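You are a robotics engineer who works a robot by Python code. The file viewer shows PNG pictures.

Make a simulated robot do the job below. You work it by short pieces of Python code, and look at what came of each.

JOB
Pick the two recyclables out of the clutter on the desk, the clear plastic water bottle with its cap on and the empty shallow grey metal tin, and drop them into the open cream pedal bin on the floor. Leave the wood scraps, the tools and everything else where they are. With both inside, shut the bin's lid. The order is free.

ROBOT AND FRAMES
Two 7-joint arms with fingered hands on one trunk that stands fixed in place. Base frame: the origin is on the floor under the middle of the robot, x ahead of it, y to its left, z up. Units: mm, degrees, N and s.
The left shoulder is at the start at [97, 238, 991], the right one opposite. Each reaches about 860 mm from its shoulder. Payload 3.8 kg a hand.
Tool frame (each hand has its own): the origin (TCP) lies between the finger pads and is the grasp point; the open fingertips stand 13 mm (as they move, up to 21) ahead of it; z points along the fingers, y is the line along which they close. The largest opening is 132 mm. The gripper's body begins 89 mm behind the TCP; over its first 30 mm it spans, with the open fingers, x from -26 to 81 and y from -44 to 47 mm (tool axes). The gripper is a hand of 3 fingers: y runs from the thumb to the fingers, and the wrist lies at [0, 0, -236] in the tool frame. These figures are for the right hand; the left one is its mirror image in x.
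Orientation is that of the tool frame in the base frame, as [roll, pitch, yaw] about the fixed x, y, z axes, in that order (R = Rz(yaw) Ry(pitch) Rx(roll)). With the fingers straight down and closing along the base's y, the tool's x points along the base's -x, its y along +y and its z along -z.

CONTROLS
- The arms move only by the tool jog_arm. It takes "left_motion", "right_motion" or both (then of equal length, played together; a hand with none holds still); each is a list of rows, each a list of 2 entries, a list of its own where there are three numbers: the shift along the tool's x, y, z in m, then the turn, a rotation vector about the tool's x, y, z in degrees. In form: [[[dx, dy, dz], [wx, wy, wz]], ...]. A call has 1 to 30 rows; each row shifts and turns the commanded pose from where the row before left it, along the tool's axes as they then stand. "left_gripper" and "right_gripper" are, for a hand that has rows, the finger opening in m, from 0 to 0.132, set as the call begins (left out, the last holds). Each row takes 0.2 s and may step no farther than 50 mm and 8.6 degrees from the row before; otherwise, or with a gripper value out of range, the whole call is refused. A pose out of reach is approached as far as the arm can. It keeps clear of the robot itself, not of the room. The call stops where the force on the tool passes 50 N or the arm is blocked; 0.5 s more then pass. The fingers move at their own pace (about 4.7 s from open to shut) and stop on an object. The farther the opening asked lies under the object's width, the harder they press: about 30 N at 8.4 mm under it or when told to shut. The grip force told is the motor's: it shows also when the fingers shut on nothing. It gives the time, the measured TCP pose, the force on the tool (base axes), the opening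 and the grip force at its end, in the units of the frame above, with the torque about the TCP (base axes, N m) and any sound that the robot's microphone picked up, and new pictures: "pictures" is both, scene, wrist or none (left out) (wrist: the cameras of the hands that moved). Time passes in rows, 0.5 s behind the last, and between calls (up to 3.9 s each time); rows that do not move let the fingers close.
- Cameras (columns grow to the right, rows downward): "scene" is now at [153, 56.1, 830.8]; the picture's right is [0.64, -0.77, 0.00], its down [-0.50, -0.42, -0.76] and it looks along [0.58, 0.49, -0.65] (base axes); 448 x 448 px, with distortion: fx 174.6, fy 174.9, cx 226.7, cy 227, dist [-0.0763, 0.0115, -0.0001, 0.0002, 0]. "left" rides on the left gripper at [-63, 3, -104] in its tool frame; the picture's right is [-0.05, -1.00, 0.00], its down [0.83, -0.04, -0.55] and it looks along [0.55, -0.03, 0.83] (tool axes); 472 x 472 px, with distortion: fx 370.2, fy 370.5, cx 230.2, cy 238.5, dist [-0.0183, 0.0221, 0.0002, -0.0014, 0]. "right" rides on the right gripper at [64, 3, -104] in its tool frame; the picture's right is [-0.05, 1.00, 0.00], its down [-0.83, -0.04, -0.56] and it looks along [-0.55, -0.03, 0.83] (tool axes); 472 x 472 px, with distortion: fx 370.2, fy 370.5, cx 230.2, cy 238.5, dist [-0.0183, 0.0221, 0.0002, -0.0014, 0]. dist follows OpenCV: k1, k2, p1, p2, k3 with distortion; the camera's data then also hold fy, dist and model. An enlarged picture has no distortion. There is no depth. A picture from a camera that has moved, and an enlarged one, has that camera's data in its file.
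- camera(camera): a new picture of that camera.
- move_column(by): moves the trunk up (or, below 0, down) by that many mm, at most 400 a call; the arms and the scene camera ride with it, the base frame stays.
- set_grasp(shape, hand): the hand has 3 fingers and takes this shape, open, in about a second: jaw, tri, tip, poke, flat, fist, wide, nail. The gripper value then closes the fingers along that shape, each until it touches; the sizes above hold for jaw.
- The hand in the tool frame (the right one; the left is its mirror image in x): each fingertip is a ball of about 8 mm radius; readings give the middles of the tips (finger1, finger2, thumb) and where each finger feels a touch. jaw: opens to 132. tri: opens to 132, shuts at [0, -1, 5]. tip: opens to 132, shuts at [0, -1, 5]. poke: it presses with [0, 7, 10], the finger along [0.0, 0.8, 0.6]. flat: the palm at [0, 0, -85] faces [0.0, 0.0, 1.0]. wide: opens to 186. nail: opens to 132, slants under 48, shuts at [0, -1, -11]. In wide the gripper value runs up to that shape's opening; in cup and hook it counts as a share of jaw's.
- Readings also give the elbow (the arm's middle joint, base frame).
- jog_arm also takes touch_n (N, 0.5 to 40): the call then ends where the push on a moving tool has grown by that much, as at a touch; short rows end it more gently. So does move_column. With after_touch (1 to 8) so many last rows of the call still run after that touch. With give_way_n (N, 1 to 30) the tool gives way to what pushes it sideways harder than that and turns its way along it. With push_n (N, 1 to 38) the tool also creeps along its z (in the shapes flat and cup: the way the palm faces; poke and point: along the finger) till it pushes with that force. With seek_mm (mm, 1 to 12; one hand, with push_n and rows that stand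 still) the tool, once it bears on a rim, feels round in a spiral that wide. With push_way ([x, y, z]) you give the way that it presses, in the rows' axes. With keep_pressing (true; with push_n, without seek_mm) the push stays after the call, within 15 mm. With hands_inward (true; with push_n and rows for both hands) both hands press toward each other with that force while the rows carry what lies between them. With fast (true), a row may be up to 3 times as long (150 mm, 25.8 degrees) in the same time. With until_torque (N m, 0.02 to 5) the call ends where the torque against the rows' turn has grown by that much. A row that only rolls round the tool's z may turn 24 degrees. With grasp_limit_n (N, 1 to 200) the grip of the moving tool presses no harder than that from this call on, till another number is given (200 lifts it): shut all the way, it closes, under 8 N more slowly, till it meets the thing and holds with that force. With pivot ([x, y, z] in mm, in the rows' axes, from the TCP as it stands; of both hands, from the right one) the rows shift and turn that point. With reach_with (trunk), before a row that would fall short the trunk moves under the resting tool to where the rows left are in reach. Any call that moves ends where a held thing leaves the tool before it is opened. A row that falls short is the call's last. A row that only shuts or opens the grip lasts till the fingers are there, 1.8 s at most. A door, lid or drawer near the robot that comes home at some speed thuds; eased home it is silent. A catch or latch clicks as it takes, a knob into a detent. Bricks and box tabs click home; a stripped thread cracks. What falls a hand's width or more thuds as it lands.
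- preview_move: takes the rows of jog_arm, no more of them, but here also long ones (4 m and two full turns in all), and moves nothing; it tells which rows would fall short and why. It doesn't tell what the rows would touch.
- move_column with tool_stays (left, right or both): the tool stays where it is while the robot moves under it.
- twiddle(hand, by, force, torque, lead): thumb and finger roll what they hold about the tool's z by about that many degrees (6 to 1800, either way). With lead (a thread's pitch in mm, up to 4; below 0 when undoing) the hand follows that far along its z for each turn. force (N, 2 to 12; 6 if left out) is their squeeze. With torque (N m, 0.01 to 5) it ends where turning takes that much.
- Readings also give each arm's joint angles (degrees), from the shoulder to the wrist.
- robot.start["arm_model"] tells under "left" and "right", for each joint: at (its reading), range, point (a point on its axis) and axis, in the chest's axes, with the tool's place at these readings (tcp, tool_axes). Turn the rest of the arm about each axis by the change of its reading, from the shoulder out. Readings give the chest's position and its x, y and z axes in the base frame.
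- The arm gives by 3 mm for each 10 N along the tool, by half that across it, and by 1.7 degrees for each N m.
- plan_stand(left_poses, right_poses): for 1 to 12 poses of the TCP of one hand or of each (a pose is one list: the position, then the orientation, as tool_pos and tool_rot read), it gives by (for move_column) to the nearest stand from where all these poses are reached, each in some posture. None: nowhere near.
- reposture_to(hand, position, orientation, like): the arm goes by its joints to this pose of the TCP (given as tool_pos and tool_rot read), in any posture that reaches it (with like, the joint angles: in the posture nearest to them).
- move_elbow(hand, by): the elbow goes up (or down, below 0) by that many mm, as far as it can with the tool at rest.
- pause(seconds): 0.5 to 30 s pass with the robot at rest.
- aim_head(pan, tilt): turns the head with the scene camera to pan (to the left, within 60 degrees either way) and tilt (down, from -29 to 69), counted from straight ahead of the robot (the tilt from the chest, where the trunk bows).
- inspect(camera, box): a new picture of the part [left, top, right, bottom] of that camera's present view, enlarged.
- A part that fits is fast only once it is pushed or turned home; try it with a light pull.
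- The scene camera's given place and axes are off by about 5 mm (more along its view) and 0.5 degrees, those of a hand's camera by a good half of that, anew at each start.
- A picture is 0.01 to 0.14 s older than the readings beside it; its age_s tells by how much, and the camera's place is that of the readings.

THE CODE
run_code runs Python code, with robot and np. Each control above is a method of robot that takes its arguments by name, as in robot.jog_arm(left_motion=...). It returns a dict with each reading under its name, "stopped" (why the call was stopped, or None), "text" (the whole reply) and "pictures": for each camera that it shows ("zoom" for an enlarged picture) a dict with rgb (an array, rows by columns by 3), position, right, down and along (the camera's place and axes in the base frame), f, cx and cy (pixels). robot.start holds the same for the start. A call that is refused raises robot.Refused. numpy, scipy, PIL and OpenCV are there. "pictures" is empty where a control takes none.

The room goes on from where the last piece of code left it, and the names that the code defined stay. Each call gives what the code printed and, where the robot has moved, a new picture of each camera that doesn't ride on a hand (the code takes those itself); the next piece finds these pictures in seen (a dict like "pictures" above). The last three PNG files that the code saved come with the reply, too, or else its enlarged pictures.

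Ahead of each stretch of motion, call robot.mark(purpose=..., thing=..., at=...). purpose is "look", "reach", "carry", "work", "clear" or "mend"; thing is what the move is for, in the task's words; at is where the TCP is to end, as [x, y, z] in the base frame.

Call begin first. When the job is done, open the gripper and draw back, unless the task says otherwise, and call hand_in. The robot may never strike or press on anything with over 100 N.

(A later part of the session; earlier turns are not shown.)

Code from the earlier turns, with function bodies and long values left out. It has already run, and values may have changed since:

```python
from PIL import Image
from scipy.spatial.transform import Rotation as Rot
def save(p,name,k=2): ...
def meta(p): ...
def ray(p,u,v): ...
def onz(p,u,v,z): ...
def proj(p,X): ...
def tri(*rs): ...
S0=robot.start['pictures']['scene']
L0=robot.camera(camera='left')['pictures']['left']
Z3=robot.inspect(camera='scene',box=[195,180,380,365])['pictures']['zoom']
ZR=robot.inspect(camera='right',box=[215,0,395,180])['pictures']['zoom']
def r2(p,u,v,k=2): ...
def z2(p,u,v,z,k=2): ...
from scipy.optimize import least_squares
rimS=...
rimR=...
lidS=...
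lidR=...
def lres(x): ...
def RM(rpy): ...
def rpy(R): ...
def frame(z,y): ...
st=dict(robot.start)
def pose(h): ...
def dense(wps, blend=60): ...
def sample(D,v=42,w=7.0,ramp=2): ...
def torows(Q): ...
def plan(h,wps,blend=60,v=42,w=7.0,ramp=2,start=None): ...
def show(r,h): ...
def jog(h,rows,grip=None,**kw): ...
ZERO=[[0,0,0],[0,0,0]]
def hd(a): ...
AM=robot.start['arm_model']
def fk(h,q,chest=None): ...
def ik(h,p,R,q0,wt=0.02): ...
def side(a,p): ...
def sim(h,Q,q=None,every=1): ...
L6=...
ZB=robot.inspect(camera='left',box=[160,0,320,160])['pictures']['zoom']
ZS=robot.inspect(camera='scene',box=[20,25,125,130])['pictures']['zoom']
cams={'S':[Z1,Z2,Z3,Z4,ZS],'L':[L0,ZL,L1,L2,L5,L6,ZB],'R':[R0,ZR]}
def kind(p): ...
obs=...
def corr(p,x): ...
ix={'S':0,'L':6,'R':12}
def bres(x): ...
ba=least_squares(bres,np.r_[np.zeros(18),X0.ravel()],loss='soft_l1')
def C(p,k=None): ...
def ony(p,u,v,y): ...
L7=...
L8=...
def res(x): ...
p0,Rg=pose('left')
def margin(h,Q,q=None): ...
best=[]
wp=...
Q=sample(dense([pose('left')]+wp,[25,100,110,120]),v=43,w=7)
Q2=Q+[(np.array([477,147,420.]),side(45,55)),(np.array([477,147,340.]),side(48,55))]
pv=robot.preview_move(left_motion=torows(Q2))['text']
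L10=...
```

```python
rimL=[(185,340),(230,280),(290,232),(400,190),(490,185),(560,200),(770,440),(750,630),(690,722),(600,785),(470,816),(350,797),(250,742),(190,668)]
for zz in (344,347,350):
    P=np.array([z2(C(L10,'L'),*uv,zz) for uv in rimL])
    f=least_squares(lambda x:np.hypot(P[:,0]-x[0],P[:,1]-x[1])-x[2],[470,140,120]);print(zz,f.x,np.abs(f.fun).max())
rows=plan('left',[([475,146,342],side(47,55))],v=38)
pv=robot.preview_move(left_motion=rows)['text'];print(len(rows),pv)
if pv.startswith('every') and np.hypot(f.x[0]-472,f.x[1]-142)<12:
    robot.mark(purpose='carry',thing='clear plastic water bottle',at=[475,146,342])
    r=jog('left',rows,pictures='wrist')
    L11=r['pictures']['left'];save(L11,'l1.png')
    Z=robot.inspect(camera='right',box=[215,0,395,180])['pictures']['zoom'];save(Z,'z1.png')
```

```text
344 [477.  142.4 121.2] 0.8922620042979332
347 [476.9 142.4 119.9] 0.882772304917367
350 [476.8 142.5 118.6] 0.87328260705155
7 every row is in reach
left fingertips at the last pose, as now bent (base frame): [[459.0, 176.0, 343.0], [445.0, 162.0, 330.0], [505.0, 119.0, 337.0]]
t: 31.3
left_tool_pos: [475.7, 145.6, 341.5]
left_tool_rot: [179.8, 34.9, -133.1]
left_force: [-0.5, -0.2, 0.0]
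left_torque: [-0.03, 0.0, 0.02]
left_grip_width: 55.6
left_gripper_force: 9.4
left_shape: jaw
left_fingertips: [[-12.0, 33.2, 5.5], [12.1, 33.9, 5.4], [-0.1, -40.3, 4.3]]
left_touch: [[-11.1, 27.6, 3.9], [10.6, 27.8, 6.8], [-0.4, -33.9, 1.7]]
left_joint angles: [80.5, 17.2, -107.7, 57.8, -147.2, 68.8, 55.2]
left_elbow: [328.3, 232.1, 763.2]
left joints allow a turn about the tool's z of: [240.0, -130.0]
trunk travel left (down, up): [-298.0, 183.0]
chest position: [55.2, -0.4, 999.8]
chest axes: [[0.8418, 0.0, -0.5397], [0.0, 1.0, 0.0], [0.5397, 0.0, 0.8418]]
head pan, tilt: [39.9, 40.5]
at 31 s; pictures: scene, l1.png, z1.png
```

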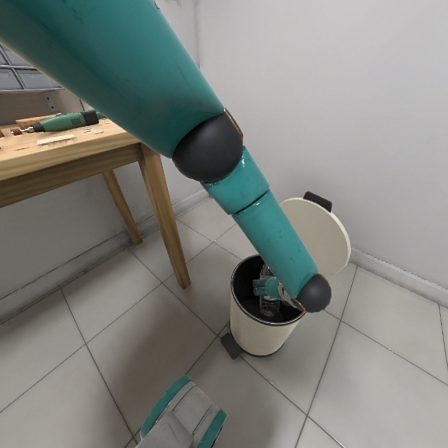

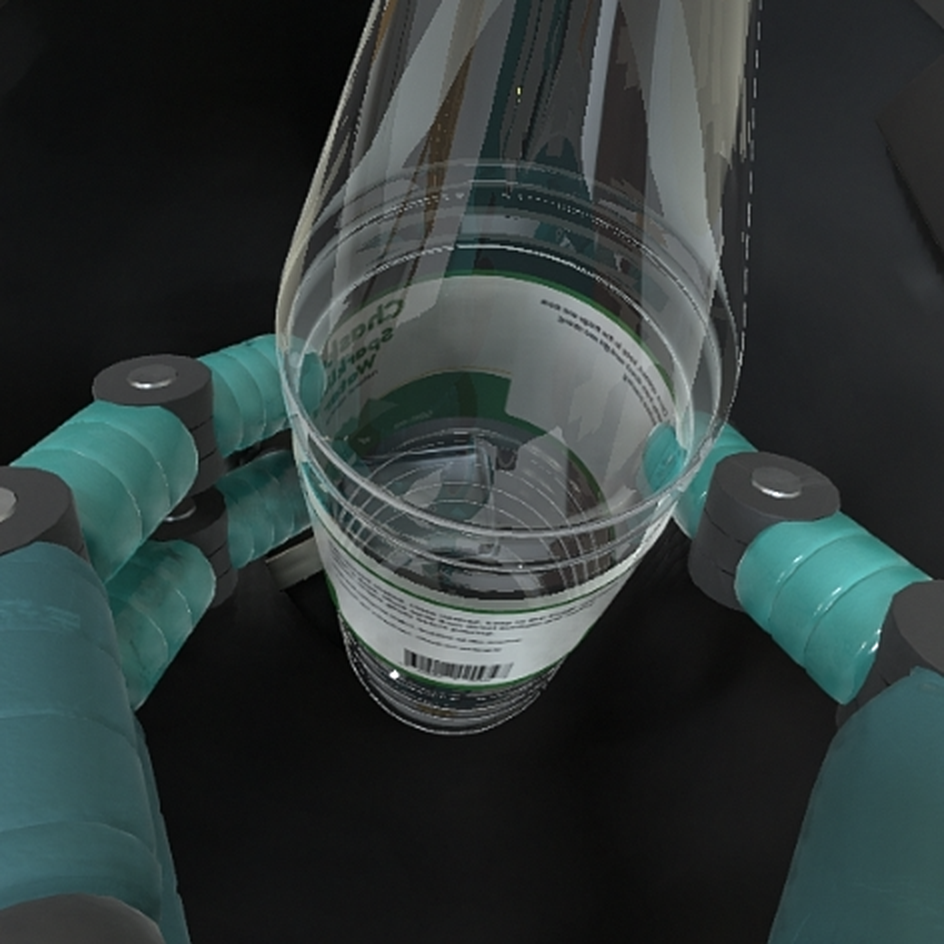

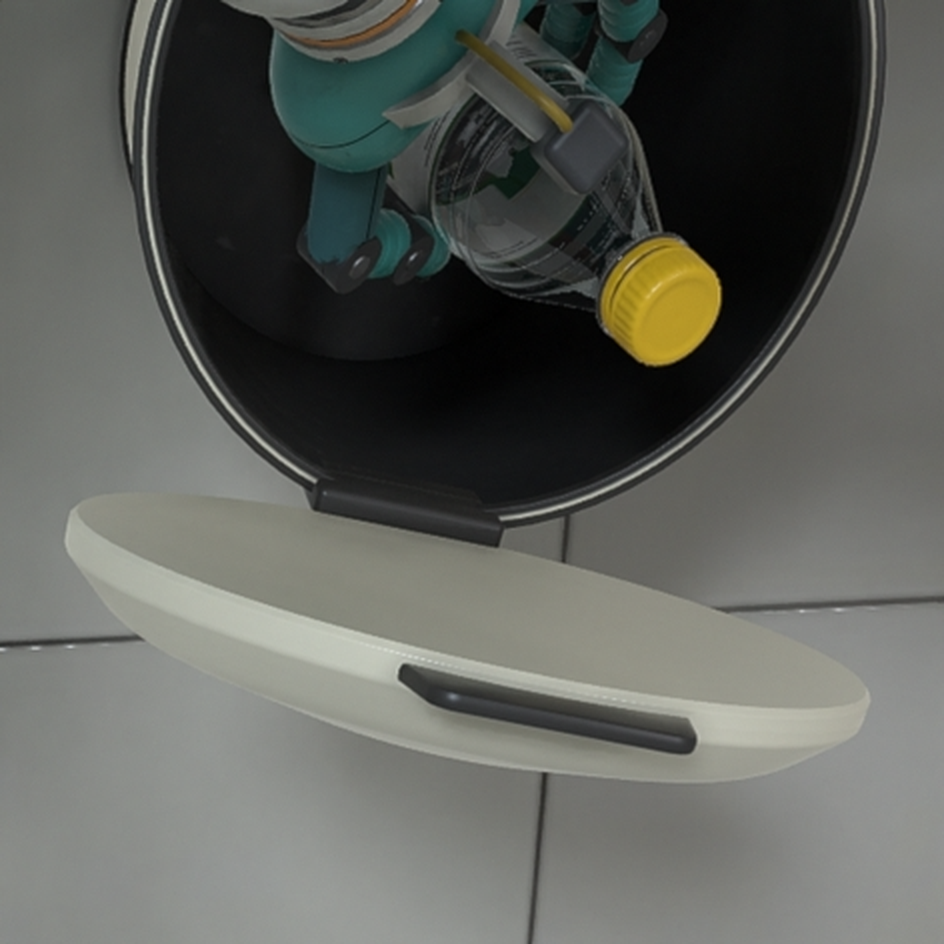

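```python
robot.mark(purpose='clear',thing='clear plastic water bottle',at=[476,146,342])
r=jog('left',[ZERO],grip=0.086,pictures='wrist')
L12=r['pictures']['left'];save(L12,'l1.png')
ZH=robot.inspect(camera='right',box=[260,75,360,175])['pictures']['zoom']
Image.fromarray((255*(ZH['rgb']/255.)**0.6).astype('uint8')).resize((944,944),Image.LANCZOS).save('z1.png')
ZT=robot.inspect(camera='scene',box=[280,185,360,265])['pictures']['zoom'];save(ZT,'z2.png')
```

```text
t: 32.6
left_tool_pos: [476.0, 145.9, 342.0]
left_tool_rot: [179.8, 34.9, -133.1]
left_force: [0.3, -0.3, -0.2]
left_mean force: [0.17, -0.02, -0.39]
left_torque: [0.01, 0.0, 0.0]
left_grip_width: 84.3
left_gripper_force: 0.0
left_shape: jaw
left_fingertips: [[-12.3, 50.5, 6.5], [12.2, 50.6, 5.4], [-0.3, -51.5, 3.4]]
left_joint angles: [80.5, 17.3, -107.6, 57.9, -147.2, 68.9, 55.2]
left_elbow: [328.3, 232.1, 763.2]
left joints allow a turn about the tool's z of: [240.0, -130.0]
trunk travel left (down, up): [-298.0, 183.0]
chest position: [55.2, -0.4, 999.8]
chest axes: [[0.8419, 0.0, -0.5397], [0.0, 1.0, 0.0], [0.5397, 0.0, 0.8419]]
head pan, tilt: [39.9, 40.5]
heard: thud
at 34 s; pictures: scene, l1.png, z1.png, z2.png
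```

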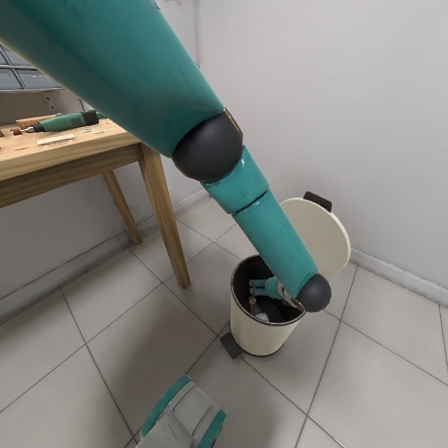

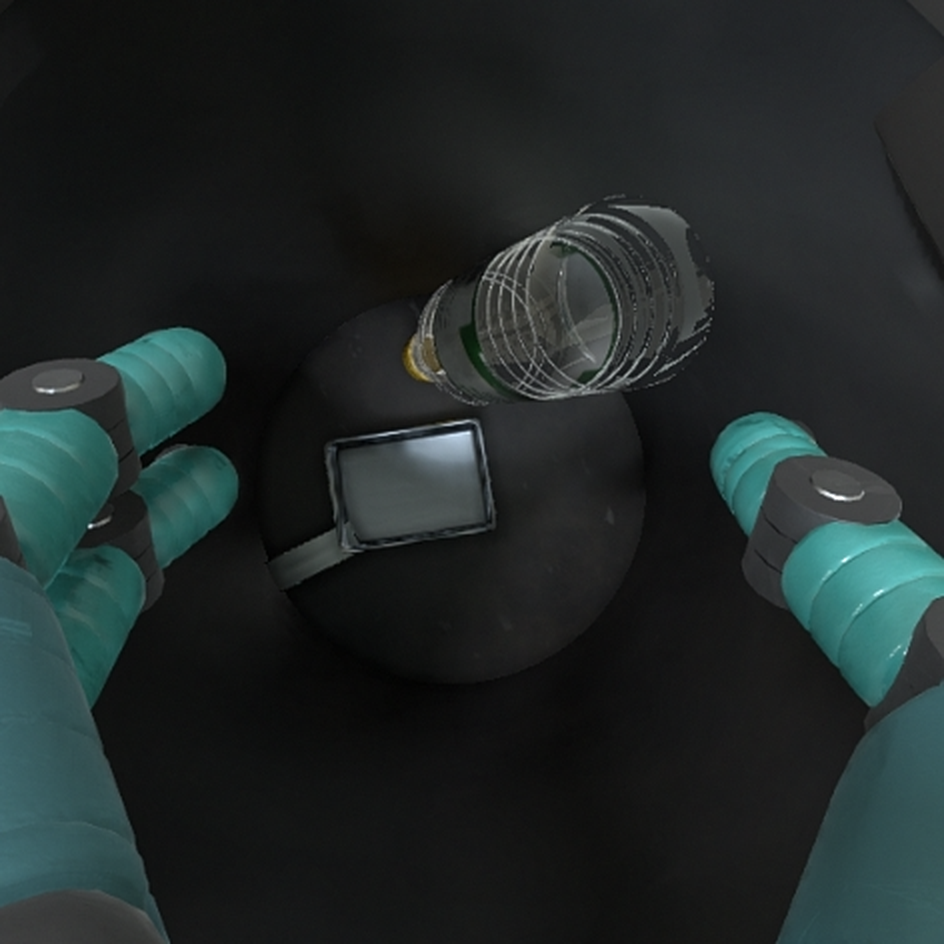

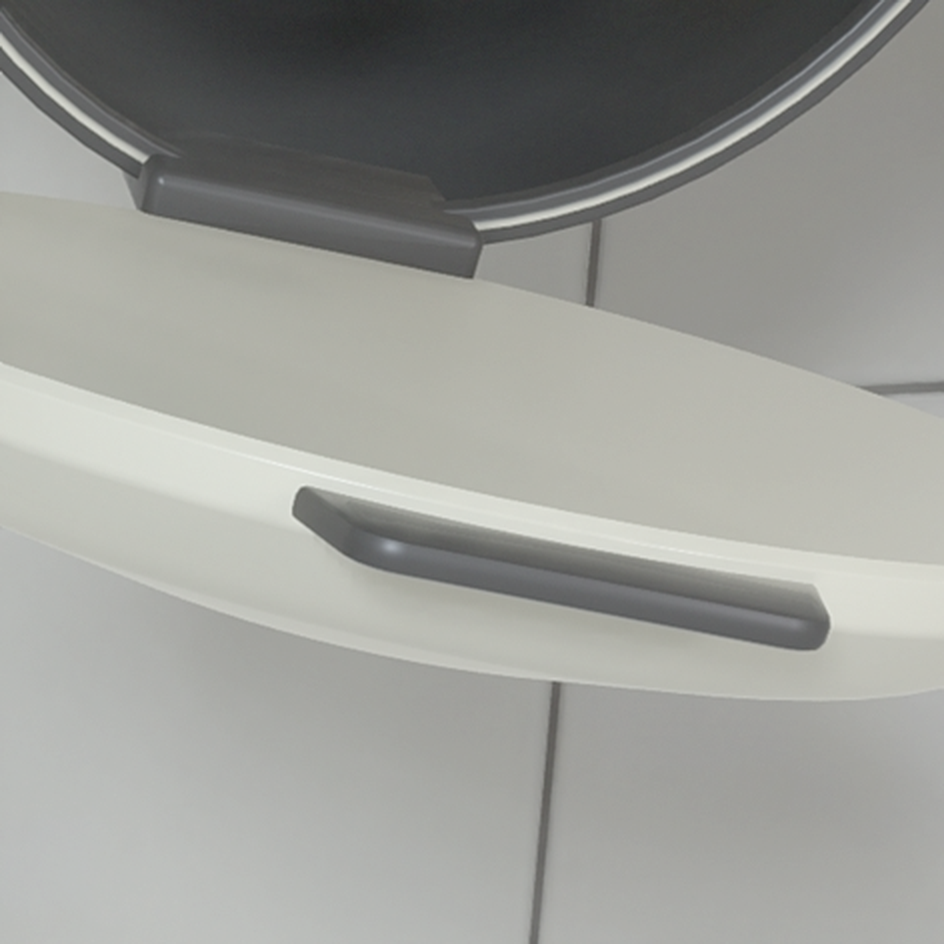

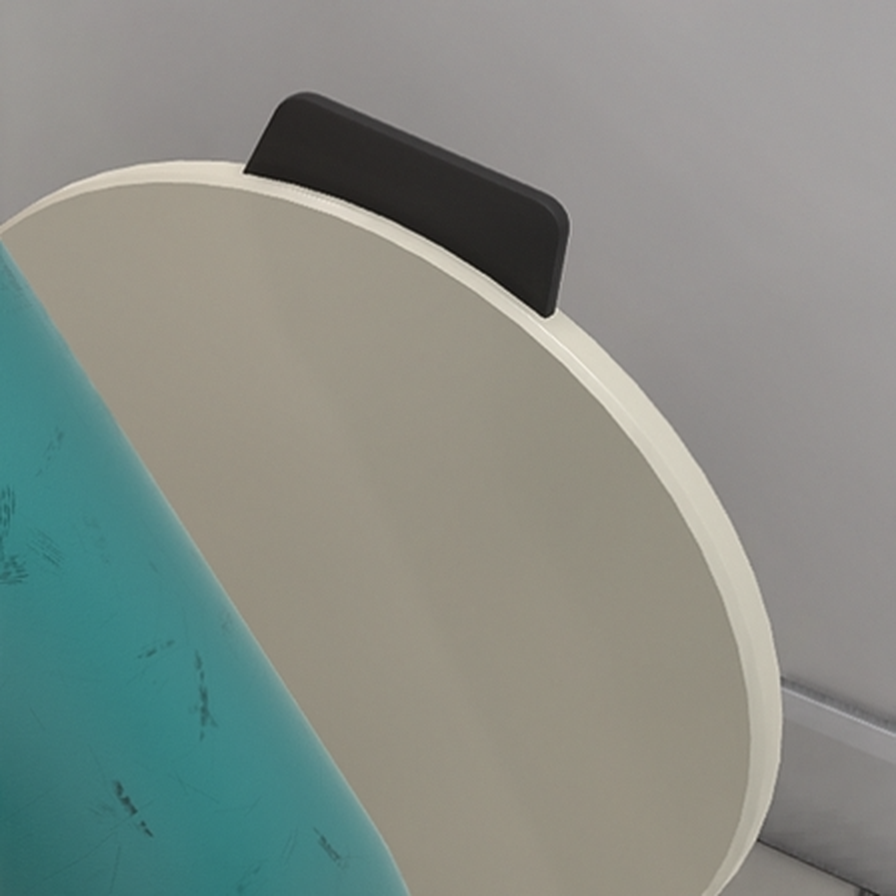

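```python
L13=robot.camera(camera='left')['pictures']['left'];save(L13,'l1.png')
cams['L']+=[L7,L8,L10,L12,L13];cams['R']+=[ZH];cams['S']+=[ZT]
obs.update({'barcode':[(ZS,535,577),(ZB,555,511),(L7,460,413),(L8,450,667)],
 'knot3':[(ZB,640,660),(L7,543,494),(L8,556,672)],
 'screw':[(L6,440,402),(L7,263,712)],'screw2':[(L6,584,380),(L7,506,775)],
 'tab1':[(Z3,489,95),(ZH,813,585),(ZT,243,173)],'tab2':[(Z3,617,157),(ZH,303,487),(ZT,549,318)],
 'h1':[(ZH,480,242),(L10,693,246),(Z3,419,354)],'h2':[(ZH,152,177),(L10,788,398),(Z3,496,407)]})
for k in('sp1','sp2'):obs.pop(k,None)
names=list(obs);X0=np.array([tri(*[r2(*o) for o in obs[n]])[0] for n in names])
pp,RR=pose('left');Tt=pp+RR.apply(np.array(st['left_fingertips']));tipobs=np.array([[183,370],[201,483],[753,458]])
lidT=[(5,230),(100,191),(180,183),(300,203),(420,255),(520,327),(620,428),(700,560),(745,690),(748,780),(715,860)]
lidH=[(5,194),(140,212),(475,280),(700,338),(930,413),(5,362),(200,428),(400,485),(600,526),(800,555),(930,563)]
def onplane(p,u,v,c,n): o,r=r2(p,u,v);return o+r*((c-o)@n)/(r@n)
def bres2(x):
    out=list(bres(x[:-10]));y=x[-10:]
    cc=lambda p:corr(p,x[ix[kind(p)]:ix[kind(p)]+6])
    out+=list(((proj(cc(L12),Tt)*2+.5-tipobs)/10).ravel())
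    for p,pts in((Z3,rimS),(ZR,rimR),(L10,rimL)):
        q=cc(p)
        for u,v in pts[::2]:
            X=z2(q,u,v,y[2]);out.append((np.hypot(*(X[:2]-y[:2]))-y[3])/1.5)
    U=hd(y[4]);n=U*np.sin(np.radians(y[5]))+np.array([0,0,np.cos(np.radians(y[5]))]);c=np.r_[y[:2],y[7]]+U*y[6]
    for p,pts,s in((Z3,lidS[::2],1.5),(ZT,lidT[::2],1.5),(ZH,lidH[::2],6),(ZR,lidR[::2],6)):
        q=cc(p)
        for u,v in pts: out.append((np.linalg.norm(onplane(q,u,v,c,n)-c)-y[8])/s)
    out.append(y[9])
    return np.array(out)
b2=least_squares(bres2,np.r_[ba.x[:18],X0.ravel(),475,142,347,120,-13.3,85,110,472,124,0],loss='soft_l1',max_nfev=25)
y=b2.x[-10:];print(np.round(b2.x[:18].reshape(3,6),2).tolist(),b2.cost,y)
def C(p,k=None): i=ix[k or kind(p)];return corr(p,b2.x[i:i+6])
PT=dict(zip(names,b2.x[18:-10].reshape(-1,3)))
U=hd(y[4]);A=hd(y[4]+90);cb=np.r_[y[:2],0]
for n in('tab1','tab2','h1','h2','knot'):print(n,PT[n],'u,a',round((PT[n]-cb)@U,1),round((PT[n]-cb)@A,1))
th=np.radians(y[5]);nn=U*np.sin(th)+[0,0,np.cos(th)]
for uv in[(310,101),(430,152),(545,203)]:
    X=onplane(C(ZT),*uv,(PT['tab1']+PT['tab2'])/2,nn);print('tab top',X,round((X-cb)@U,1),round((X-cb)@A,1))
for zc in(y[2],y[2]+2,y[2]+4):
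    h,d=np.linalg.solve([[1-np.cos(th),-np.sin(th)],[np.sin(th),1-np.cos(th)]],[y[6],y[7]-zc]);print('hinge',h,zc+d)
```

```text
[[3.05, -1.34, 9.56, 0.41, 0.21, 0.25], [-2.14, -2.35, -4.33, 0.19, 0.01, -0.04], [-2.59, 1.62, -0.89, -0.42, -0.18, -0.06]] 34.097468589785386 [476.3 143.3 345.8 120.7 -13.6  84.9 112.9 472.8 123.4   0. ]
tab1 [587.7 155.3 593.1] u,a 105.4 37.9
tab2 [569.5  80.5 593. ] u,a 105.4 -39.1
h1 [596.8 147.2 366.8] u,a 116.2 32.2
h2 [582.7  83.6 364.5] u,a 117.4 -32.9
knot [367.  673.4 749.7] u,a -231.2 489.4
tab top [582.9 145.2 618. ] 103.2 27.0
tab top [575.8 116.1 618.4] 103.1 -3.0
tab top [569.6  90.3 618.2] 103.1 -29.5
hinge 125.86469818806805 347.5759966677107
hinge 124.77153530179552 348.5759966677107
hinge 123.67837241552297 349.5759966677107
at 34 s; pictures: l1.png
```

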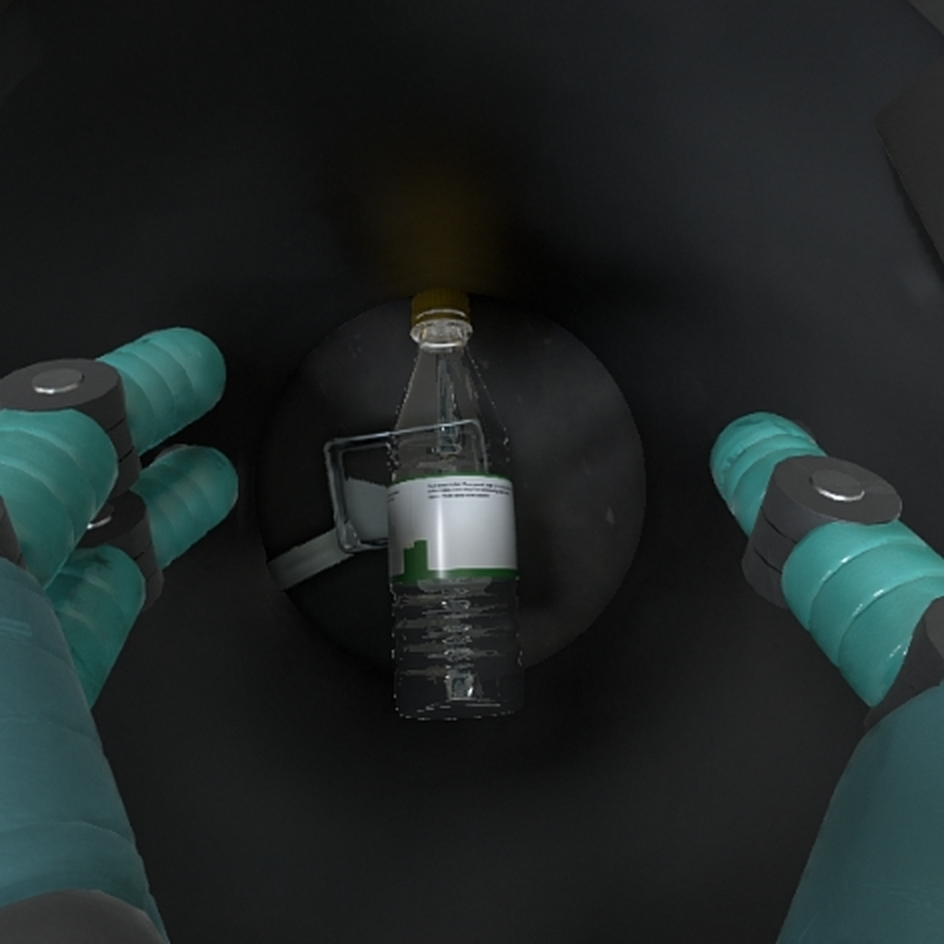

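```python
H=cb+U*124.8+[0,0,348.6];K=np.array([0,0,1.])
def lidframe(t):
    t=np.radians(t);return -U*np.cos(t)+K*np.sin(t),U*np.sin(t)+K*np.cos(t)
def lidpose(t,phi,psi,rho=263.,aoff=0.,g=15.):
    r_,n_=lidframe(t);ph,ps=np.radians([phi,psi])
    R=frame(np.cos(ps)*(-r_*np.cos(ph)+A*np.sin(ph))-n_*np.sin(ps),-n_)
    f=R.apply([[-12,g,5],[12,g,5]]);mid=R.apply([0,0,5])
    return H+r_*(rho-(f@r_).min())+n_*(5-mid@n_)+A*(aoff-mid@A),R
def arc(ph0,ps0,ph1,ps1,ts,rho=lambda t:263):
    return [lidpose(t,ph0+(ph1-ph0)*min(1,(85-t)/80),ps0+(ps1-ps0)*min(1,(85-t)/80),rho(t)) for t in ts]
for prm in[(25,-12,62,30),(30,-15,70,30),(30,-15,70,35),(20,0,60,35),(0,0,-60,30),(-20,0,-60,30)]:
    Ar=arc(*prm,np.linspace(85,0,13));p1,R1=Ar[0]
    Q=sample(dense([pose('left'),([480,144,430],pose('left')[1]),(p1-U*75+K*45,R1),(p1+K*48,R1),(p1,R1)],[40,50,20]),v=48,w=8,ramp=1)+Ar[1:]
    print(prm,len(Q),margin('left',Q));print('   ',robot.preview_move(left_motion=torows(Q[::2]+[Q[-1]]))['text'].split('\n')[0], 'wrist',Ar[-1][0]-Ar[-1][1].apply([0,0,236]))
```

```text
(25, -12, 62, 30) 23 (array([64.1, 30.4, 28.6, 31.5,  2.9,  0. ,  6. ]), np.float64(0.0), 219, 13, 69, array([  66.7,    7.4, -118.4,   59.5, -161.1,  101.4,  166. ]))
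    every row is in reach wrist [196.5  21.6 474.1]
(30, -15, 70, 30) 23 (array([63.9, 26.9, 26.7, 31.2, 14. ,  0. ,  2.3]), np.float64(0.0), 225, 14, 69, array([  69.2,    3.9, -120.3,   54.2, -150. ,   99.7,  169.7]))
    every row is in reach wrist [217.9   4.2 474.1]
(30, -15, 70, 35) 23 (array([63.9, 32. , 31.2, 31.2, 11.1,  0. ,  3. ]), np.float64(0.0), 225, 13, 69, array([  70. ,    9. , -115.8,   62.4, -152.9,   99.1,  169. ]))
    every row is in reach wrist [224.6  13.5 491.8]
(20, 0, 60, 35) 23 (array([63.5, 35.5, 31.2, 33.3,  0. ,  0. ,  7.7]), np.float64(0.0), 205, 12, 69, array([  67.6,   12.5, -115.8,   67.9, -164. ,   99.9,  164.3]))
    every row is in reach wrist [199.9  34.4 491.8]
(0, 0, -60, 30) 24 (array([ 67.2,  40.6,  39.4,  24.7,   0. ,  34.3, 112.1]), np.float64(0.0), 47, 14, 5, array([  47. ,   50. ,  -82.3,   61.8, -164. ,  -39.1,   15.5]))
    every row is in reach wrist [276.7 377.7 474.1]
(-20, 0, -60, 30) 26 (array([72.9, 40.6, 39.4, 32.5, 16.8, 36.2, 44.2]), np.float64(0.0), 29, 23, 17, array([  26. ,   35.9,  -28.4,   61. ,  -54.1,   48.1, -127.8]))
    every row is in reach wrist [276.7 377.7 474.1]
at 34 s; pictures: scene
```

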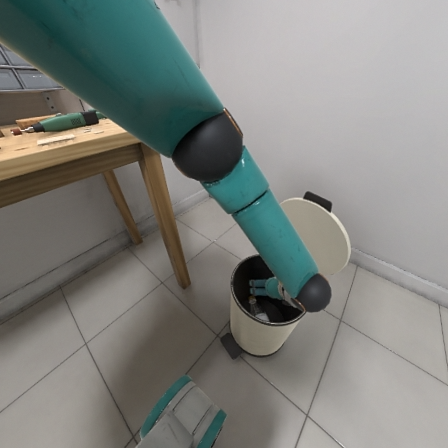

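```python
def arc2(PH,PS,ts,rho=lambda t:263):
    fp=np.polyfit([85,42,0],PH,2);fs=np.polyfit([85,42,0],PS,2)
    return [lidpose(t,np.polyval(fp,t),np.polyval(fs,t),rho(t)) for t in ts]
for PH,PS in[((15,32,64),(-15,10,35)),((15,30,62),(-20,5,34)),((18,30,62),(-20,15,34)),((10,25,60),(-18,10,33))]:
    Ar=arc2(PH,PS,np.linspace(85,0,13));p1,R1=Ar[0]
    Q=sample(dense([pose('left'),([480,144,430],pose('left')[1]),(p1-U*75+K*45,R1),(p1+K*48,R1),(p1,R1)],[40,50,20]),v=48,w=8,ramp=1)+Ar[1:]
    print(PH,PS,len(Q),margin('left',Q));print('   ',robot.preview_move(left_motion=torows(Q))['text'].split('\n')[0], 'wrist',Ar[-1][0]-Ar[-1][1].apply([0,0,236]))
    if PH==(15,30,62): sim('left',Q,every=2)
# knee outline
for a,b in[((690,258),(560,1128)),((785,258),(670,1232))]:
    print(tri(r2(C(L0),*a),r2(C(S0,'S'),*b,3)))
```

```text
(15, 32, 64) (-15, 10, 35) 23 (array([66. , 35.1, 34. , 23.4,  0. ,  1.4,  8.4]), np.float64(0.0), 170, 13, 69, array([  66.3,   12.1, -111.8,   65.9, -164. ,  100.6,  163.6]))
    every row is in reach wrist [209.3  25.5 491.8]
(15, 30, 62) (-20, 5, 34) 23 (array([66.9, 34.5, 28.5, 21.3,  0. ,  1.1,  7.9]), np.float64(0.0), 174, 14, 69, array([  66.7,   11.5, -114.2,   65.5, -164. ,  100.7,  164.1]))
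    every row is in reach wrist [202.8  28.1 488.4]
[476.  145.9 342. ] [  80.5   17.6 -107.6   57.9 -147.2   68.5   54.9] 0.0 elb [328.5 230.9 764.7]
[479.4 144.3 413.5] [  87.6   26.6 -105.9   78.4 -144.9   78.6   58. ] 0.0 elb [363.2 266.3 808.5]
[488.  141.1 508.5] [  93.9   39.   -99.6  100.2 -142.9   84.7   66.5] 0.0 elb [384.3 320.  864.4]
[497.6 137.6 603.4] [  98.4   50.2  -91.1  116.2 -139.2   87.4   75. ] 0.0 elb [385.1 367.3 914.4]
[546.6 125.  670.2] [ 103.1   54.2  -83.5  115.  -132.6   84.8   74.8] 0.0 elb [387.7 378.6 949.3]
[577.1 117.6 623.4] [ 100.3   49.2  -85.5  103.8 -136.    78.6   71.9] 0.0 elb [391.5 358.8 923.9]
[513.3 132.8 609.1] [  94.5   50.4  -89.5  118.  -151.    88.8   87.3] 0.0 elb [376.4 374.4 897.9]
[455.  146.5 579.4] [  89.5   45.6  -98.4  122.7 -164.   100.8  102.2] 0.0 elb [366.7 360.6 859.7]
[405.5 157.9 536.5] [  91.2   34.  -115.2  117.3 -164.   109.3  126.1] 0.0 elb [374.3 302.4 836. ]
[367.5 166.6 482.9] [  83.    24.8 -118.5  104.  -164.   113.9  140. ] 0.0 elb [342.1 269.2 781.7]
[342.9 172.1 421.8] [  74.    17.9 -117.2   86.  -164.   111.1  151.7] 0.0 elb [298.1 246.6 737.3]
[332.8 174.3 356.4] [  66.7   11.5 -114.2   65.5 -164.   100.7  164.1] 0.0 elb [256.2 223.  708.9]
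(18, 30, 62) (-20, 15, 34) 23 (array([66.4, 34.5, 32.8, 23.8,  0. ,  5.4,  7.9]), np.float64(0.0), 164, 14, 69, array([  66.7,   11.5, -114.2,   65.5, -164. ,  100.7,  164.1]))
    every row is in reach wrist [202.8  28.1 488.4]
(10, 25, 60) (-18, 10, 33) 23 (array([67.5, 33.9, 27.2, 19.8,  0. ,  5.4,  7.4]), np.float64(0.0), 158, 14, 69, array([  67. ,   10.9, -116.6,   65.2, -164. ,  100.7,  164.6]))
    every row is in reach wrist [196.4  31.1 484.9]
(array([156.3, 155.5, 406.5]), [0.2, 0.2])
(array([165.8,  67.7, 428.9]), [2.9, 2.9])
at 34 s; pictures: scene
```

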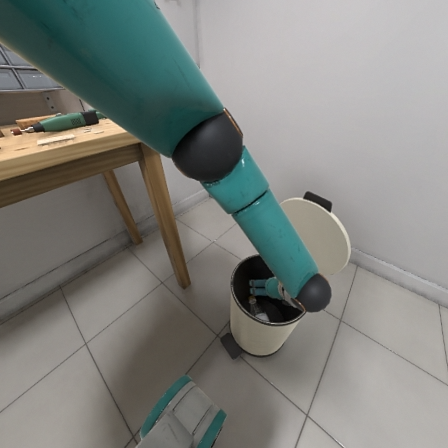

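```python
for PH,PS in[((20,45,72),(-10,10,30)),((30,55,78),(-5,12,28)),((45,62,78),(0,14,28)),((40,60,80),(-10,8,25))]:
    Ar=arc2(PH,PS,np.linspace(85,0,13));p1,R1=Ar[0]
    Q=sample(dense([pose('right'),(p1-R1.apply([0,0,60]),R1),(p1,R1)],[20]),v=48,w=8,ramp=1)+Ar[1:]
    print(PH,PS,len(Q),margin('right',Q[2:]));print('   ',robot.preview_move(right_motion=torows(Q))['text'].split('\n')[0], 'wrist',Ar[-1][0]-Ar[-1][1].apply([0,0,236]))
    if PH==(30,55,78): sim('right',Q,every=2)
```

```text
(20, 45, 72) (-10, 10, 30) 25 (array([43.2, 27. , 30.4, 41.1, 69.4,  5.2, 89.9]), np.float64(0.0), 678, 12, 39, array([  67.9,    4. , -116.6,   52.6,  -57.1,  -39.2,  -49.4]))
    right hand would fall short: row 15, 16, 17, 18, 19, 20, 21, 22, 23, 24 (row 15: the arm would meet the other arm; short by 14.0 mm and 3.0 degrees; another posture of the arm reaches the last pose; with reach_with the robot looks for a place from which the rows are in reach) wrist [223.7   0.3 474.1]
(30, 55, 78) (-5, 12, 28) 26 (array([43.7, 30.9, 54.3, 40.8, 69.1,  5.9, 82.5]), np.float64(0.0), 710, 19, 17, array([ 57.2,   7.9, -92.7,  50.2, -91.7, -23.1, -44.3]))
    right hand would fall short: row 16, 17, 18, 19, 20, 21, 22, 23, 24, 25 (row 16: the arm would meet the other arm; short by 13.0 mm and 3.0 degrees; another posture of the arm reaches the last pose; with reach_with the robot looks for a place from which the rows are in reach) wrist [240.  -13.5 466.7]
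[474.6   5.2 979.1] [ 130.8   37.9  -53.6   87.8  101.6 -115.    -6.2] 0.0 elb [ 416.2 -257.3 1083.9]
[486.7  16.9 936.8] [ 126.3   38.1  -55.1   93.2   94.8 -109.2  -15.7] 0.0 elb [ 420.7 -264.  1058.4]
[502.8  32.4 880.3] [ 120.2   38.6  -57.9   98.7   85.6 -100.4  -28.6] 0.0 elb [ 423.4 -274.3 1023.7]
[518.8  47.9 823.8] [114.1  39.1 -61.5 101.9  76.5 -90.4 -42.1] 0.0 elb [ 422.  -285.4  988.7]
[534.9  63.5 767.4] [108.1  39.2 -65.4 101.9  68.3 -79.  -56.5] 0.0 elb [ 417.  -295.1  954.2]
[551.   79.  710.9] [102.6  38.5 -69.3  98.2  62.5 -66.1 -72.8] 0.0 elb [ 409.5 -300.4  921.5]
[571.9 105.9 641.7] [ 98.2  32.6 -73.3  85.9  60.  -53.7 -87.7] 0.0 elb [ 402.4 -276.5  885.4]
[545.7 123.6 617.9] [ 92.6  31.3 -74.   90.8  46.  -50.5 -81.9] 0.0 elb [ 388.6 -278.8  854.1]
[483.6 138.1 596.8] [ 81.5  30.9 -75.2 101.7  20.1 -49.  -75.8] 0.0 elb [ 352.7 -296.4  800.9]
[428.4 151.  560.9] [ 71.1  28.6 -78.7 102.5  -2.5 -43.5 -76.6] 0.0 elb [ 308.2 -302.1  753.9]
[383.3 161.6 512.4] [ 62.6  25.3 -81.6  95.3 -23.2 -34.2 -78.3] 0.0 elb [ 264.  -298.7  719.5]
[350.9 169.3 454.1] [ 55.2  20.3 -81.   82.  -45.4 -23.1 -77.6] 0.0 elb [ 221.2 -282.8  693.7]
[333.1 173.5 389.5] [ 53.8  13.2 -84.   63.  -80.4 -18.5 -57. ] 0.0 elb [ 204.6 -246.3  684. ]
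[330.1 174.3 355.9] [ 57.2   7.9 -92.7  50.2 -91.8 -23.  -44.3] 0.0 elb [ 211.4 -213.6  687.8]
(45, 62, 78) (0, 14, 28) 27 (array([44.4, 23.3, 78.6, 35.1, 69.2,  6.9, 28.7]), np.float64(0.0), 696, 16, 2, array([  37.4,    0.3,  -46.9,   49.7,  -39.7,   10.4, -143.3]))
    right hand would fall short: row 17, 18, 19, 20, 21, 22, 23, 24, 25, 26 (row 17: the arm would meet the other arm; short by 10.0 mm and 2.0 degrees; another posture of the arm reaches the last pose; with reach_with the robot looks for a place from which the rows are in reach) wrist [240.  -13.5 466.7]
(40, 60, 80) (-10, 8, 25) 26 (array([43.9, 17.3, 69.4, 33.4, 70. ,  6.6, 35.7]), np.float64(0.0), 672, 21, 5, array([  34.6,   -5.7,  -30.2,   44.8,  -63.9,   22.6, -136.3]))
    right hand would fall short: row 16, 17, 18, 19, 20, 21, 22, 23, 24, 25 (row 16: the arm would meet the other arm; short by 14.0 mm and 3.0 degrees; another posture of the arm reaches the last pose; with reach_with the robot looks for a place from which the rows are in reach) wrist [244.  -21.7 455.5]
at 34 s; pictures: scene
```

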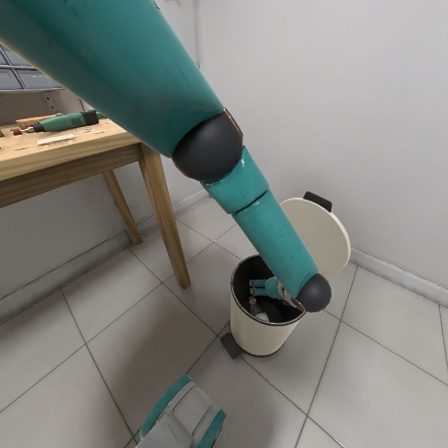

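```python
p0,Rl=pose('left')
wp=[([466,146,470],side(40,60)),([410,350,740],side(15,80))]
Q=sample(dense([pose('left')]+wp,[70]),v=44)
sim('left',Q,every=2)
rows=torows(Q);pv=robot.preview_move(left_motion=rows)['text'];m=margin('left',Q);print(len(rows),m,pv)
if pv.startswith('every') and m[2]>110:
    robot.mark(purpose='clear',thing='clear plastic water bottle',at=[410,350,740])
    r=jog('left',rows)
    PH,PS=(22,47,74),(-8,10,29)
    Ar=arc2(PH,PS,np.linspace(85,0,13));p1,R1=Ar[0]
    Q=sample(dense([pose('right'),(p1-R1.apply([0,0,60]),R1),(p1,R1)],[20]),v=48,w=8,ramp=1)+Ar[1:]
    print(margin('right',Q[2:]),robot.preview_move(right_motion=torows(Q))['text'])
```

```text
[476.  145.9 342. ] [  80.5   17.6 -107.6   57.9 -147.2   68.5   54.9] 0.0 elb [328.5 230.9 764.7]
[472.7 145.9 384.3] [  85.1   25.  -107.4   74.  -146.6   73.6   56.2] 0.0 elb [353.2 262.8 794.4]
[464.3 156.8 467.5] [  93.2   38.1 -106.7   98.3 -144.    78.7   54.9] 0.0 elb [381.  317.9 856.2]
[451.5 198.6 539.7] [ 100.    54.  -107.2  117.  -140.7   76.4   48.3] 0.0 elb [378.1 386.8 924.4]
[437.7 249.1 606.4] [ 107.2   72.  -108.1  129.8 -134.6   69.8   34.6] 0.0 elb [338.9 455.4 994.6]
[423.8 299.5 673.2] [ 115.1   91.3 -107.8  136.2 -121.    63.8   11.1] 0.0 elb [ 263.1  510.6 1052.1]
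[412.3 341.6 728.9] [ 121.3  106.  -104.8  136.2 -103.9   64.6  -14.2] 0.0 elb [ 188.8  537.2 1075.8]
[410. 350. 740.] [ 122.5  108.5 -103.9  135.7 -100.4   65.7  -19.2] 0.0 elb [ 175.3  540.2 1077.9]
13 (array([ 47.5,  38.5,  38.7,   7.2,  16.8,  36.3, 115.8]), np.float64(0.0), 202, 15, 63, array([ 122.5,  108.5, -103.9,  135.7, -100.4,   65.7,  -19.2])) every row is in reach
left fingertips at the last pose, as now bent (base frame): [[406.0, 401.0, 734.0], [383.0, 395.0, 730.0], [421.0, 299.0, 734.0]]
t: 36.8
left_tool_pos: [407.2, 348.9, 736.5]
left_tool_rot: [-179.6, 10.3, -164.8]
left_force: [-0.2, -0.2, -0.8]
left_torque: [0.0, -0.01, 0.01]
left_grip_width: 84.3
left_gripper_force: 0.1
left_shape: jaw
left_fingertips: [[-12.3, 50.5, 6.5], [12.2, 50.6, 5.4], [-0.3, -51.5, 3.4]]
left_joint angles: [121.7, 108.9, -103.9, 136.7, -101.5, 64.9, -18.1]
left_elbow: [173.8, 541.4, 1079.5]
left joints allow a turn about the tool's z of: [150.0, -190.0]
trunk travel left (down, up): [-298.0, 183.0]
chest position: [55.3, -0.4, 999.9]
chest axes: [[0.8418, 0.0001, -0.5397], [-0.0001, 1.0, 0.0], [0.5397, 0.0, 0.8418]]
head pan, tilt: [39.9, 40.5]
(array([43.1, 28.2, 34.8, 40.8, 68.9,  5. , 87. ]), np.float64(0.0), 687, 13, 36, array([  65.7,    5.2, -112.2,   51.5,  -65.3,  -35.8,  -47.8])) every row is in reach
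right fingertips at the last pose, as now bent (base frame): [[324.0, 139.0, 290.0], [303.0, 151.0, 290.0], [349.0, 207.0, 420.0]]
at 37 s; pictures: scene
```

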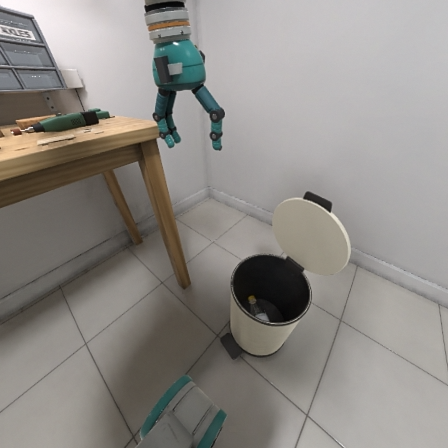

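```python
pre=p1-R1.apply([0,0,48])
rows=plan('right',[(p1-R1.apply([0,0,95]),R1*Rot.from_rotvec((R1.inv()*pose('right')[1]).as_rotvec()*0.08)),(pre,R1)],[30],v=40,w=6.8)
pv=robot.preview_move(right_motion=rows)['text'];print(len(rows),pv,pre,p1,rpy(R1))
if pv.startswith('every'):
    robot.mark(purpose='reach',thing="bin's lid",at=[float(round(x)) for x in p1])
    r=jog('right',rows,grip=0.034,pictures='wrist')
    R2=r['pictures']['right'];save(R2,'r1.png')
    ZA=robot.inspect(camera='scene',box=[280,140,380,240])['pictures']['zoom'];save(ZA,'z1.png')
```

```text
14 every row is in reach
right fingertips at the last pose, as now bent (base frame): [[493.0, 112.0, 641.0], [497.0, 134.0, 650.0], [634.0, 81.0, 679.0]] [563.7 101.9 665.3] [578.1 116.7 622. ] [-166.6095558107152, 21.911938382759097, -101.6176320985797]
t: 39.9
right_tool_pos: [563.1, 99.8, 665.2]
right_tool_rot: [-166.8, 21.8, -101.7]
right_force: [-0.2, -0.1, 0.7]
right_torque: [0.01, -0.01, -0.01]
right_grip_width: 33.9
right_gripper_force: 0.1
right_shape: jaw
right_fingertips: [[12.4, 24.4, 5.0], [-11.8, 24.9, 5.0], [-0.1, -26.4, 4.6]]
right_joint angles: [107.7, 32.1, -80.8, 88.5, 62.4, -60.4, -79.2]
right_elbow: [416.8, -256.2, 929.9]
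right joints allow a turn about the tool's z of: [310.0, -100.0]
trunk travel left (down, up): [-298.0, 183.0]
chest position: [55.2, -0.5, 1000.2]
chest axes: [[0.842, 0.0, -0.5394], [0.0, 1.0, 0.0001], [0.5394, -0.0001, 0.842]]
head pan, tilt: [39.9, 40.5]
at 40 s; pictures: scene, r1.png, z1.png
```

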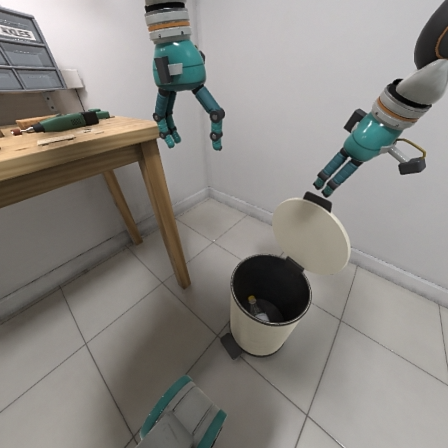

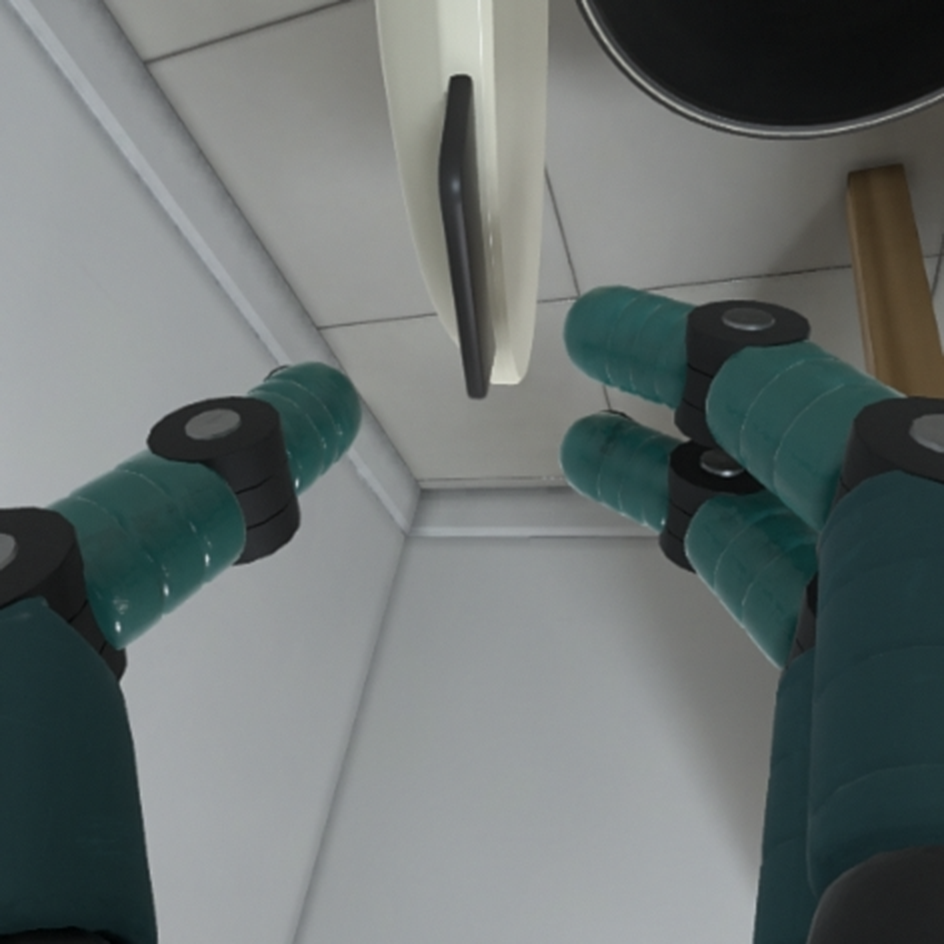

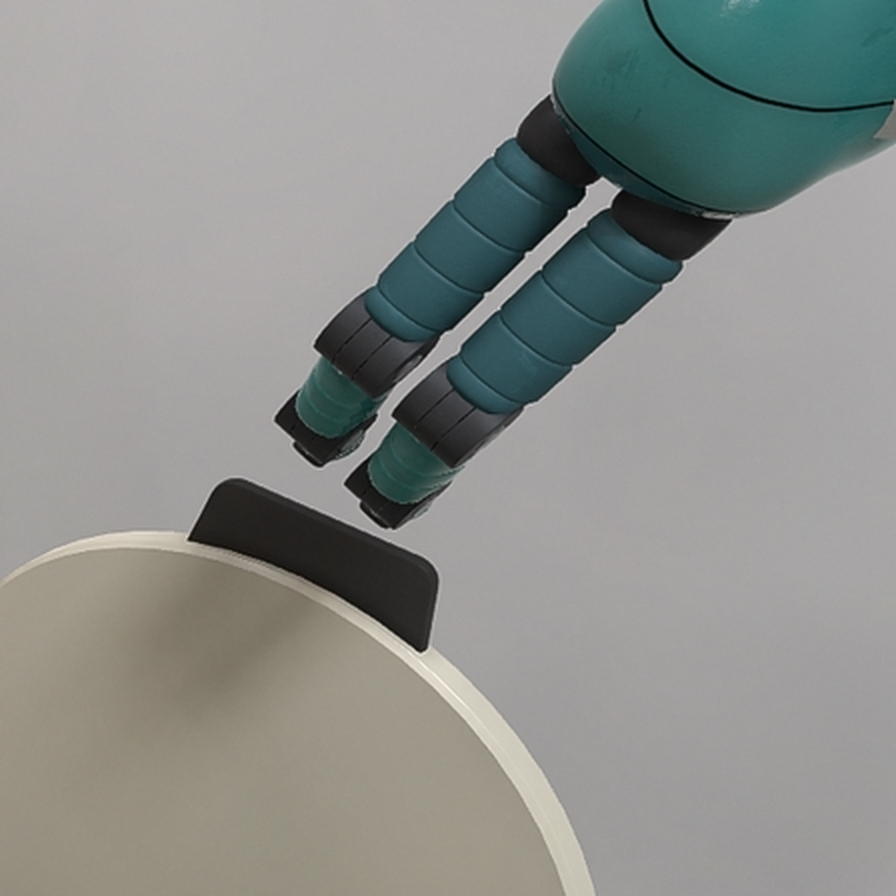

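```python
r_,n_=lidframe(84.9);pp,RR=pose('right');T=pp+RR.apply(np.array(st['right_fingertips']))
M=[H+r_*a+n_*5+A*b for a,b in[(243,-39),(270,-37),(270,36)]]
for p in(C(R2,'R'),C(ZA,'S')): print('tab',proj(p,M)*2+.5,'tips',proj(p,T)*2+.5)
X,e=tri(r2(C(R2,'R'),471,77),r2(C(ZA,'S'),425,651));print(e,(X-H)@r_,(X-H)@n_,(X-H)@A)
def lidpose(t,phi,psi,chi,rho,g=15.,dn=0):
    r_,n_=lidframe(t);ph,ps=np.radians([phi,psi])
    R=frame(np.cos(ps)*(-r_*np.cos(ph)+A*np.sin(ph))-n_*np.sin(ps),-n_)*Rot.from_rotvec([0,0,chi],degrees=True)
    f=R.apply([[12,g,5],[0,-g,4.5]]);mid=f.mean(0)
    return H+r_*(rho-mid@r_)+n_*(5+dn-mid@n_)-A*(R.apply([0,0,5])@A),R
def LP(t,rho=None,dn=0):
    q=lambda v:np.polyval(np.polyfit([85,42,0],v,2),max(t,0))
    return lidpose(t,q(PH),q(PS),q((0,7,14)),q((257,259,263)) if rho is None else rho,dn=dn)
for t in(85,70,55,40,25,10,0):
    p,R=LP(t);r_,n_=lidframe(t);T=p+R.apply([[12,15,5],[-12,15,5],[0,-15,4.5]])-H
    print(t,p,'rad',T@r_,'n',T@n_,'a',T@A)
Q=[pose('right')]+[LP(t) for t in np.linspace(85,0,15)]
print(margin('right',Q),robot.preview_move(right_motion=torows(Q))['text'])
```

```text
tab [[464.2  88. ]
 [450.3 177.3]
 [481.3 421.6]] tips [[617.4 345.8]
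 [611.3 471.3]
 [314.7 428.5]]
tab [[424.5 652.6]
 [451.1 572.5]
 [217.8 470.6]] tips [[409.3 492.2]
 [335.9 428.6]
 [497.6 371.4]]
[1.2, 1.2] 244.15016505745774 3.3798571690266126 -40.47890372864015
85 [579.  116.5 611.6] rad [252.6 261.6 261.4] n [-9.8 -9.8 19.8] a [-10.3  11.9  -1. ]
70 [513.7 131.6 599. ] rad [254.1 266.3 260.8] n [-10.2  -9.2  20.2] a [-9.5 11.1 -1. ]
55 [453.5 145.6 569.5] rad [255.9 270.9 260.4] n [-10.4  -8.4  20.4] a [-9.1  9.6 -0.6]
40 [402.4 157.5 525.1] rad [257.9 275.3 260.4] n [-10.4  -7.4  20.4] a [-9.   7.3  0.5]
25 [364.  166.4 468.4] rad [260.  279.3 260.8] n [-10.1  -6.2  20.1] a [-9.2  4.5  2. ]
10 [340.8 171.8 403.3] rad [261.9 282.7 261.9] n [-9.6 -5.  19.6] a [-9.8  1.1  3.9]
0 [334.6 173.3 357.2] rad [263.  284.6 263. ] n [-9.1 -4.  19.1] a [-10.3  -1.2   5.4]
(array([62.2, 28.9, 37.2, 42.1, 97. , 54.5, 88.7]), np.float64(0.0), 691, 12, 34, array([  65.1,    5.9, -109.8,   51.6,  -67. ,  -34.4,  -34.3])) every row is in reach
right fingertips at the last pose, as now bent (base frame): [[335.0, 163.0, 331.0], [317.0, 177.0, 336.0], [348.0, 184.0, 377.0]]
at 40 s; pictures: scene
```

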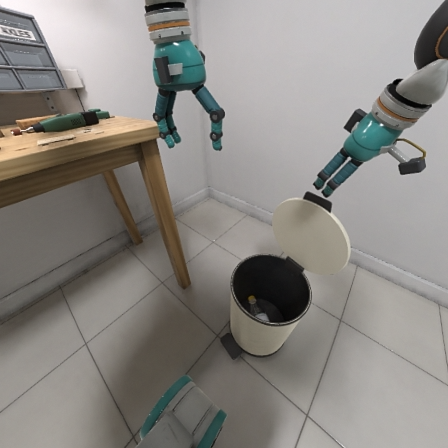

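```python
p1,R1=LP(85);r_,n_=lidframe(85)
robot.mark(purpose='reach',thing="bin's lid",at=[float(round(x)) for x in p1])
r=jog('right',plan('right',[(p1+r_*24-A*8,R1),(p1,R1)],[10],v=24),grip=0.022,grasp_limit_n=6,pictures='wrist')
R3=r['pictures']['right'];save(R3,'r1.png')
Z=robot.inspect(camera='scene',box=[280,160,370,250])['pictures']['zoom'];save(Z,'z1.png')
```

```text
t: 41.2
right_tool_pos: [579.0, 117.4, 611.4]
right_tool_rot: [-166.8, 21.8, -101.7]
right_force: [-0.4, 0.6, -0.2]
right_torque: [-0.02, -0.01, -0.02]
right_grip_width: 21.2
right_gripper_force: 0.1
right_shape: jaw
right_fingertips: [[12.0, 18.9, 5.6], [-12.1, 19.1, 5.6], [0.2, -20.1, 4.3]]
right_joint angles: [104.1, 25.4, -82.4, 76.6, 60.6, -55.2, -83.5]
right_elbow: [410.2, -227.7, 899.0]
right joints allow a turn about the tool's z of: [310.0, -100.0]
trunk travel left (down, up): [-298.0, 183.0]
chest position: [55.1, -0.4, 1000.2]
chest axes: [[0.8421, 0.0, -0.5393], [0.0, 1.0, 0.0], [0.5393, 0.0, 0.8421]]
head pan, tilt: [39.9, 40.5]
at 41 s; pictures: scene, r1.png, z1.png
```

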